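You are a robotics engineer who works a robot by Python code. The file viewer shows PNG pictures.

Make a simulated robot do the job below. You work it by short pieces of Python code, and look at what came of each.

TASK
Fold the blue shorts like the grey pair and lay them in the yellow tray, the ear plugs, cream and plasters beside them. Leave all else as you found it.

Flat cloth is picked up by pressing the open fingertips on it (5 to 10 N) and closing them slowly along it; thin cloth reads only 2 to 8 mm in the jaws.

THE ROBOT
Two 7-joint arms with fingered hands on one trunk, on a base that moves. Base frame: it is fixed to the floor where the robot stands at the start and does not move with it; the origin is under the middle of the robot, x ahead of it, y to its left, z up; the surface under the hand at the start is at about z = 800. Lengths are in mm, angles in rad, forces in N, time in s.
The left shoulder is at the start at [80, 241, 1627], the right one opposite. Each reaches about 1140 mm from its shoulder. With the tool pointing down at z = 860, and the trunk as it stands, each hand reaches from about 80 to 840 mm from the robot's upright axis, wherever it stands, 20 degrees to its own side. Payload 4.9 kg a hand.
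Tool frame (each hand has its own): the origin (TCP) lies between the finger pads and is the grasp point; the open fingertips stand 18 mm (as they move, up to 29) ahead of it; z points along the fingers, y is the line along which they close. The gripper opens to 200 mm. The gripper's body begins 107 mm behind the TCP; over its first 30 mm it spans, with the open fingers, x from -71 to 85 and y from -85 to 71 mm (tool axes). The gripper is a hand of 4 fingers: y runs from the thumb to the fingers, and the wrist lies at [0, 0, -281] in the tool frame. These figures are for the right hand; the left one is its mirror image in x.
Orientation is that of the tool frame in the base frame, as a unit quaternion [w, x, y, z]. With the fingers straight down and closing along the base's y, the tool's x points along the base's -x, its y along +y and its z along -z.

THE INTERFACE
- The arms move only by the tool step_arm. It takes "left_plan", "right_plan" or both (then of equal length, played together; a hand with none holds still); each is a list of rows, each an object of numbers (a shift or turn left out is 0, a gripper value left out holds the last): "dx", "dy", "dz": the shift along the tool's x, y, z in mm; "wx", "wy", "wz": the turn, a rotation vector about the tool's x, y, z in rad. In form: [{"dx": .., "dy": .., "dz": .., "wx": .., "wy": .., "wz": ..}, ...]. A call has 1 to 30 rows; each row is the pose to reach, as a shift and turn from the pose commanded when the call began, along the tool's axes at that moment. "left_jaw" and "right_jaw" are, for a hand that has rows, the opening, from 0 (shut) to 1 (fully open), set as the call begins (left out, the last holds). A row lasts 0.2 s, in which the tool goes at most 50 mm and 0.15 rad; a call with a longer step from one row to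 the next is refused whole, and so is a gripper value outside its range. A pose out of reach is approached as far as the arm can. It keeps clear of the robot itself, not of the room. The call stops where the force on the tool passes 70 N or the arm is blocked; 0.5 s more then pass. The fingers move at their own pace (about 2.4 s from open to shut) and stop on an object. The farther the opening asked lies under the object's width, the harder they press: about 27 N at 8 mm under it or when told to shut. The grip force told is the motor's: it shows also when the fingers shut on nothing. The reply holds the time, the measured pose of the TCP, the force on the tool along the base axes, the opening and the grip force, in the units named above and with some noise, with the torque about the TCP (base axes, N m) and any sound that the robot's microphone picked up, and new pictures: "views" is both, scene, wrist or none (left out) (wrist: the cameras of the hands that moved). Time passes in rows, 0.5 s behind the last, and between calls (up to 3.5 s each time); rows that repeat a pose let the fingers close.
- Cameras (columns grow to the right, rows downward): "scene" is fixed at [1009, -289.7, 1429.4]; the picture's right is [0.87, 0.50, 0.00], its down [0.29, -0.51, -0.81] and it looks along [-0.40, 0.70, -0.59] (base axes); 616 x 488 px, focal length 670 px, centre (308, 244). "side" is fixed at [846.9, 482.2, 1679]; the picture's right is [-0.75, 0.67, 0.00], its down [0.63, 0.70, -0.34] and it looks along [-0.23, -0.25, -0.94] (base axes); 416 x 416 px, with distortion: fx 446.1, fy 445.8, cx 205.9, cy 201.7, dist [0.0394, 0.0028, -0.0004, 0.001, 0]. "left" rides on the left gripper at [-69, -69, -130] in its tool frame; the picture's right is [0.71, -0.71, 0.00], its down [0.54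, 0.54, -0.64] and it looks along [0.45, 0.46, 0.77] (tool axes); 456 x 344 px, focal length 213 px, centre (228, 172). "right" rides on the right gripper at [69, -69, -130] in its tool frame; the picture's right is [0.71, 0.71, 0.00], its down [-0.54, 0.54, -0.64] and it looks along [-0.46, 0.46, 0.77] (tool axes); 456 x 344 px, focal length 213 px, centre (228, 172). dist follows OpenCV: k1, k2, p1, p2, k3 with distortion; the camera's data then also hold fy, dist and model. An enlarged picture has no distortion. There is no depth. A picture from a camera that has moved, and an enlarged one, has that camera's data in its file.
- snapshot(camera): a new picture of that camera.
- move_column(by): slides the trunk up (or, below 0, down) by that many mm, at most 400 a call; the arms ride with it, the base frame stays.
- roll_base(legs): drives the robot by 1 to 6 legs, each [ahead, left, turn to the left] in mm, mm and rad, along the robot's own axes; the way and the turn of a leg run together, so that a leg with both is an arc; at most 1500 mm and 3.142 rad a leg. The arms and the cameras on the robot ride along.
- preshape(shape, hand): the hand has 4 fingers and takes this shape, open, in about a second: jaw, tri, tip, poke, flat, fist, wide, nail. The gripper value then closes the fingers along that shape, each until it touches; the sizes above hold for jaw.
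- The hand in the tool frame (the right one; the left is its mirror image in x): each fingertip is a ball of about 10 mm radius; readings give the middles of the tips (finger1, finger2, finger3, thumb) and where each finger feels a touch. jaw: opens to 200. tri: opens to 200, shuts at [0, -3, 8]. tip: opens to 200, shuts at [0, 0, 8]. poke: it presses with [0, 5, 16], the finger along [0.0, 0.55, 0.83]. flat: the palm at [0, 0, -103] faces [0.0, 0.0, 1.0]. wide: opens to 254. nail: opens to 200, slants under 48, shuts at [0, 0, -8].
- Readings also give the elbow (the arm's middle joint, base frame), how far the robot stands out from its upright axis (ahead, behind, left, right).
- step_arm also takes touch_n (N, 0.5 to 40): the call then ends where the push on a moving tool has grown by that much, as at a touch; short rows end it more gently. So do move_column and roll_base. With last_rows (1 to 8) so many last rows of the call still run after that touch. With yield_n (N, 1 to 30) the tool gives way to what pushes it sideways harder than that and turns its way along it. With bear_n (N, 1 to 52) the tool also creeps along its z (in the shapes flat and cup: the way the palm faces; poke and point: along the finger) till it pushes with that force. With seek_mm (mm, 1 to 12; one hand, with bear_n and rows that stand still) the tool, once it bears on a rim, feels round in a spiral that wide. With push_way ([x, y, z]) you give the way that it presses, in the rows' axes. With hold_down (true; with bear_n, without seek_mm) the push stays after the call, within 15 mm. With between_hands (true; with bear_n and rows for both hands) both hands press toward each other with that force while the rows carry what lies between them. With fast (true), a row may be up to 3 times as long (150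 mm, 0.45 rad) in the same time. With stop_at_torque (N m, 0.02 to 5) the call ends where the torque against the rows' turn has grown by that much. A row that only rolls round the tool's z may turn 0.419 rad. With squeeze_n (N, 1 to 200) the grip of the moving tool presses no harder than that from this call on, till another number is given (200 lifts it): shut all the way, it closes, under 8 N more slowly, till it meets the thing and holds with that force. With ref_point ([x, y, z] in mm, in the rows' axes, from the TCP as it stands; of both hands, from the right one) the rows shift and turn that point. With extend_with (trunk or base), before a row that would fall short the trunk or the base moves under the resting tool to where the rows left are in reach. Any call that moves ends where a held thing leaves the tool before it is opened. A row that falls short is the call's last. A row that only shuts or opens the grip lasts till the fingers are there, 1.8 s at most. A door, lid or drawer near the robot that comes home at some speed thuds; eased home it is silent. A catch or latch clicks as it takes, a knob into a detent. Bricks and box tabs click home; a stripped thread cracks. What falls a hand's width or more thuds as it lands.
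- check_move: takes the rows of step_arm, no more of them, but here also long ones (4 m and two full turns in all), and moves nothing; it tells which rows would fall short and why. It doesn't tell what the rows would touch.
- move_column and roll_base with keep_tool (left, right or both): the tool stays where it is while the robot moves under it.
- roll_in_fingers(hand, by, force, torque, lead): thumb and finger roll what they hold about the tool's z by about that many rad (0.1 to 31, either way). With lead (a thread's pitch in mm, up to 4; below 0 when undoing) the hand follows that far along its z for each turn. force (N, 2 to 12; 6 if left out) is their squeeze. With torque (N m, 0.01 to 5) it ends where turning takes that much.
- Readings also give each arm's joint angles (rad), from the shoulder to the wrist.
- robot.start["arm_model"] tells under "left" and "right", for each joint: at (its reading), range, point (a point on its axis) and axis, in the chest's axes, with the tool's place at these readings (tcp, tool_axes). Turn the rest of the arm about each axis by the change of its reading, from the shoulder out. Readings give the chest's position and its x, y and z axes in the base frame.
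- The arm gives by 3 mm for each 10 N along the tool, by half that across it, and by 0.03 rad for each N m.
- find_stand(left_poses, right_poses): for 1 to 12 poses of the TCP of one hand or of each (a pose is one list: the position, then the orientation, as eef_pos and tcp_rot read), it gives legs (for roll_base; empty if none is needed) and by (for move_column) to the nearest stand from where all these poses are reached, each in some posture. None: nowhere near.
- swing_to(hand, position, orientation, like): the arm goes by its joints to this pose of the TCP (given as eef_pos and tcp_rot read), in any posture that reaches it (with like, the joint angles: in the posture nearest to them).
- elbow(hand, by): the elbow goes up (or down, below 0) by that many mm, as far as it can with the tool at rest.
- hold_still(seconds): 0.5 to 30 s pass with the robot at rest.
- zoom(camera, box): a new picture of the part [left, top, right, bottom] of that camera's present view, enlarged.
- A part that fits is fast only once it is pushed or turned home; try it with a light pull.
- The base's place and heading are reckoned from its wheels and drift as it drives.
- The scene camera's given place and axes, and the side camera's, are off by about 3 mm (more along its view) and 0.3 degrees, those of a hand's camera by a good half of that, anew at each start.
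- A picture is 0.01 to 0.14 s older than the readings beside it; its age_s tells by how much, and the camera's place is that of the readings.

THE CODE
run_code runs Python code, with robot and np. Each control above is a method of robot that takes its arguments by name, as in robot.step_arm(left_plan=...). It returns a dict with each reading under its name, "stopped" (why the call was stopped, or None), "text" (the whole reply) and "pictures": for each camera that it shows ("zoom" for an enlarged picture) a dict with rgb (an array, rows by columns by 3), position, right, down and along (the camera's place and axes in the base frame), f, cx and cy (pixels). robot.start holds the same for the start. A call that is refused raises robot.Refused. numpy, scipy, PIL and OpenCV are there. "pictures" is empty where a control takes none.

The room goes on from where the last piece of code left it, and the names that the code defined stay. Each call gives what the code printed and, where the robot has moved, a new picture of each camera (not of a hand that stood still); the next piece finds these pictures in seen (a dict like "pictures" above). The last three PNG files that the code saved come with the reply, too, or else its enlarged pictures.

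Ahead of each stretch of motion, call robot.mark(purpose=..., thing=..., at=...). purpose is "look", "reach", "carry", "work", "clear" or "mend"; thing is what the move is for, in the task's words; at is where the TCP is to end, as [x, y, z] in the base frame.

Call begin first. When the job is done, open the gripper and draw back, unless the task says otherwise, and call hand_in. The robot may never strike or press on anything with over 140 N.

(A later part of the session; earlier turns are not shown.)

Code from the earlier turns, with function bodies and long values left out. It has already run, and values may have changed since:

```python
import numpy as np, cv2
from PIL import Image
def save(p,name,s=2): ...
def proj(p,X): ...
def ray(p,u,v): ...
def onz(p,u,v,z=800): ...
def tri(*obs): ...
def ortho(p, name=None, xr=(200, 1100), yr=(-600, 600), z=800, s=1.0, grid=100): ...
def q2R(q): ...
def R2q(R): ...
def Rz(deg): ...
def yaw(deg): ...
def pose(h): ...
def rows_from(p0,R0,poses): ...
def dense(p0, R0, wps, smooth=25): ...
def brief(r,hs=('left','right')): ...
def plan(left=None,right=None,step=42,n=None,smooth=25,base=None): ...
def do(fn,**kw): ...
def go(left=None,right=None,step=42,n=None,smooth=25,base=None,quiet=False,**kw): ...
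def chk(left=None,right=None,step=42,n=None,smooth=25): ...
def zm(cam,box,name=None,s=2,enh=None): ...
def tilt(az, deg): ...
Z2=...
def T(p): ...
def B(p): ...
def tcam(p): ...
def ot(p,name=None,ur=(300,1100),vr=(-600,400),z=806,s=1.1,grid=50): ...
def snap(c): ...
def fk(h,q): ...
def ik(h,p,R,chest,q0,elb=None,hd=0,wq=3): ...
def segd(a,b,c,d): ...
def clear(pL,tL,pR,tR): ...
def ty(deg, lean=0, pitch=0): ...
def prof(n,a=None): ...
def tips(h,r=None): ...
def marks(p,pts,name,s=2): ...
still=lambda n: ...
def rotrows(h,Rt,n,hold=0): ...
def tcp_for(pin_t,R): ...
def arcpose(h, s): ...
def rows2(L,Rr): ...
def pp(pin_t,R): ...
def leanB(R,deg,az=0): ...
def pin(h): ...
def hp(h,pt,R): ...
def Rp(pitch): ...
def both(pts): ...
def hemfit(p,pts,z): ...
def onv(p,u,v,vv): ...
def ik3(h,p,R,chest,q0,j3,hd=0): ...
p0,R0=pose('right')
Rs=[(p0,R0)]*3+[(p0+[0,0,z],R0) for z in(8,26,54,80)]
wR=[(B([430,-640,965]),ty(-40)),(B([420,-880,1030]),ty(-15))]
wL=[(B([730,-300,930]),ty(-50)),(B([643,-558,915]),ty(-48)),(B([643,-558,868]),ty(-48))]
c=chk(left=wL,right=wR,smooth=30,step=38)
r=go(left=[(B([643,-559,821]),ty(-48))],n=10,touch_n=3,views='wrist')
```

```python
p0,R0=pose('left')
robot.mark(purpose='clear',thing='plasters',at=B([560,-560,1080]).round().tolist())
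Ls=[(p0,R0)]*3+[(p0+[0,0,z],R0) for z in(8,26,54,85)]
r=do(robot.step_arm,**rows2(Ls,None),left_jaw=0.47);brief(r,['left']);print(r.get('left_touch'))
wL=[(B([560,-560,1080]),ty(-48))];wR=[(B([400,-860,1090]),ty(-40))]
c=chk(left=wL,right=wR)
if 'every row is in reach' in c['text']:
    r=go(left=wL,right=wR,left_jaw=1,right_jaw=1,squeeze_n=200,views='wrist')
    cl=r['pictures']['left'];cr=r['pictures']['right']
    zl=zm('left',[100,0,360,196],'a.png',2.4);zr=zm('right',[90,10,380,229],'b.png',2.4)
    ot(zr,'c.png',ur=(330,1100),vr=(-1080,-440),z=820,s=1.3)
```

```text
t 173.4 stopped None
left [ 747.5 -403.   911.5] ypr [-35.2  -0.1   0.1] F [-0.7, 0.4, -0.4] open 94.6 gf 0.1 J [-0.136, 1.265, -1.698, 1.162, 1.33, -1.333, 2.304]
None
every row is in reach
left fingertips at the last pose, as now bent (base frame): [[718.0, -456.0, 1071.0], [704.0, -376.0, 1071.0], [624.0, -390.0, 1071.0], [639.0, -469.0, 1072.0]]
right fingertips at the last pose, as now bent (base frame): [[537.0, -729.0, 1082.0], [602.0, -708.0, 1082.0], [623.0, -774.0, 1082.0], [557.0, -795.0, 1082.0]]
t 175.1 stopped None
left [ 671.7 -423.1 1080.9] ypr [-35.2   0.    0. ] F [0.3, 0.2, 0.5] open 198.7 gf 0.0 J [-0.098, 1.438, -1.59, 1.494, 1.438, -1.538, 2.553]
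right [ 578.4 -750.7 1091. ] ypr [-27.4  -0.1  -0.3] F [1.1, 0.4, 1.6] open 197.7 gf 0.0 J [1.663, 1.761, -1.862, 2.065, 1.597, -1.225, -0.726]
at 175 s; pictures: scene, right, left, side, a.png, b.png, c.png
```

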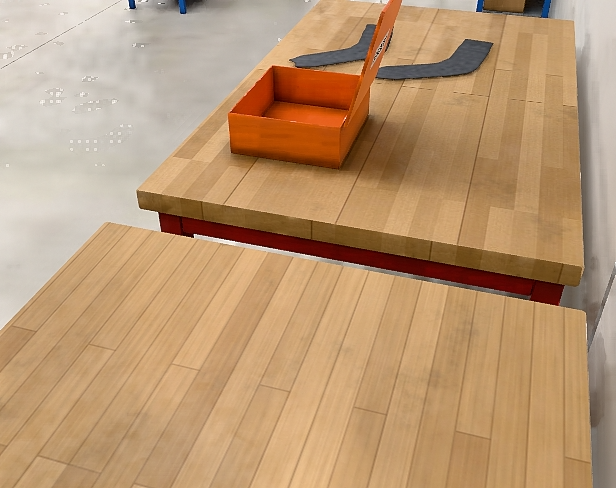

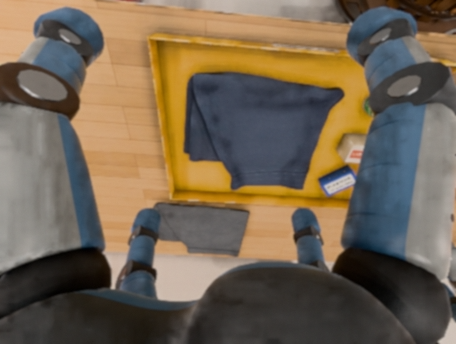

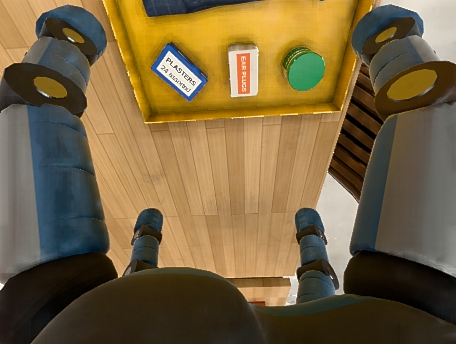

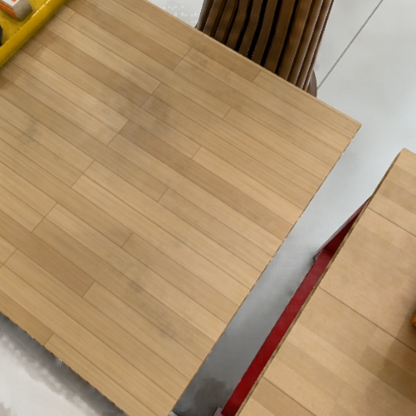

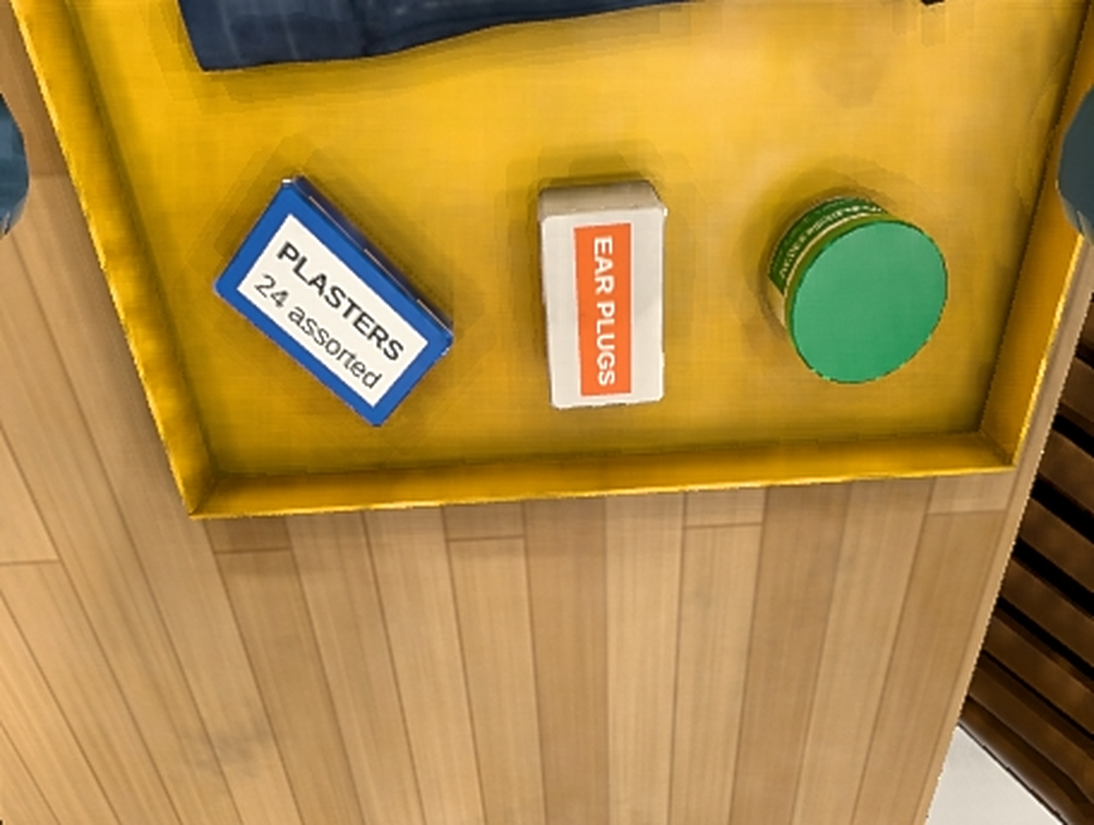

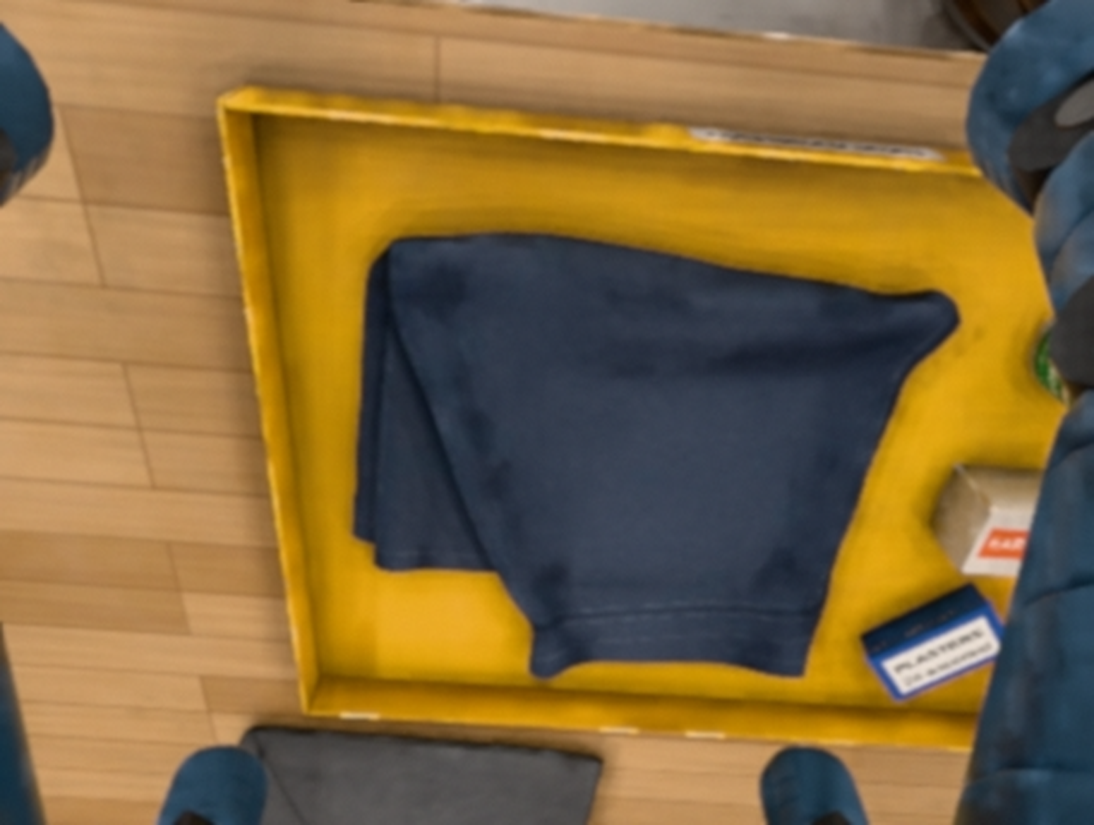

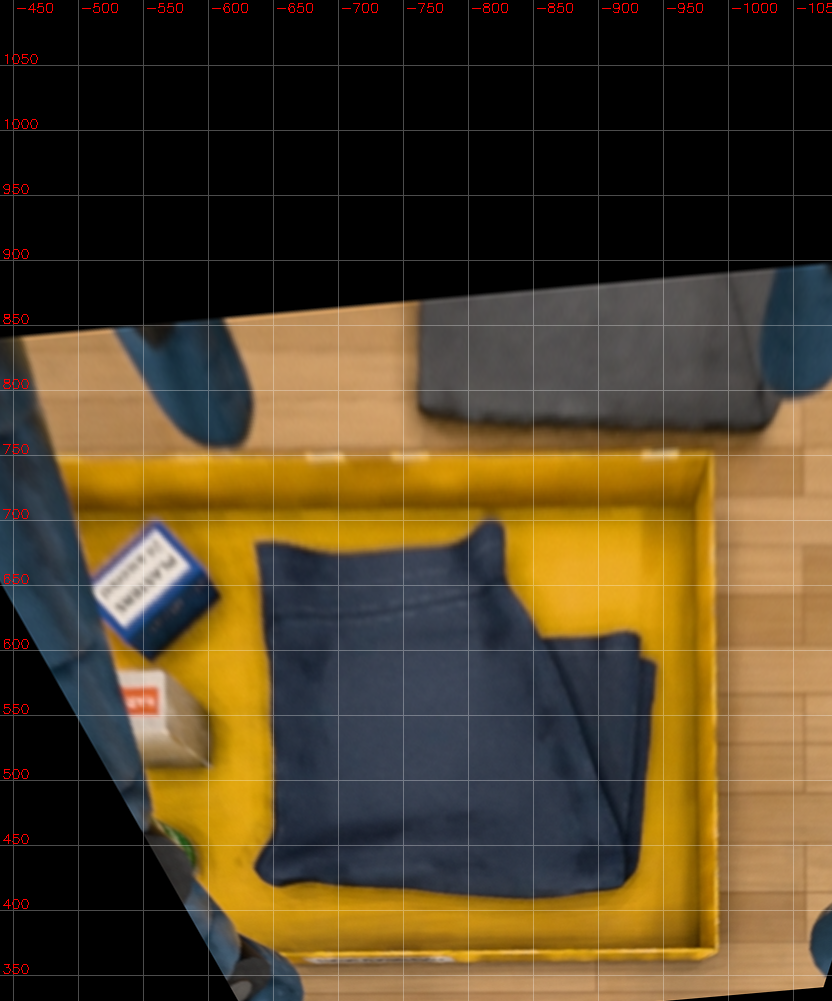

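```python
zg=zm('right',[140,180,270,278])
a=ot(zr,None,ur=(380,720),vr=(-980,-610),z=820,s=1.6);b=ot(Z2,None,ur=(750,1090),vr=(-1090,-720),z=815,s=1.6);c_=ot(zg,None,ur=(750,1090),vr=(-1090,-720),z=815,s=1.6)
Image.fromarray(np.concatenate([a,b,c_],1)).save('a.png')
print('tray corners now',[T(onz(zr,u/2.4,v/2.4,840)).round() for u,v in[(217,103),(304,714)]],[T(onz(zl,u/2.4,v/2.4,840)).round() for u,v in[(191,518),(1014,470)]])
```

```text
tray corners now [array([ 365., -986.,  840.]), array([ 729., -982.,  840.])] [array([ 723., -478.,  840.]), array([ 358., -482.,  840.])]
at 175 s; pictures: a.png
```

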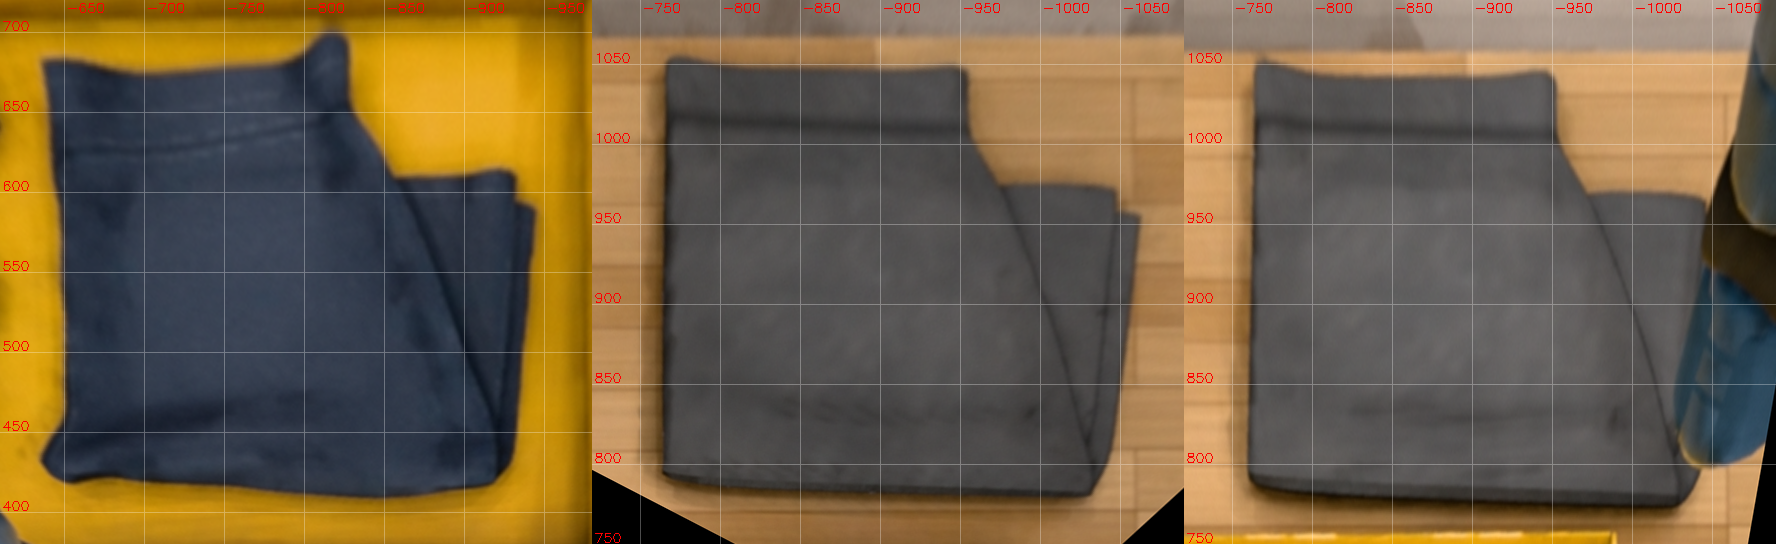

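Request:
hand_in()

```text
Handed in.
```

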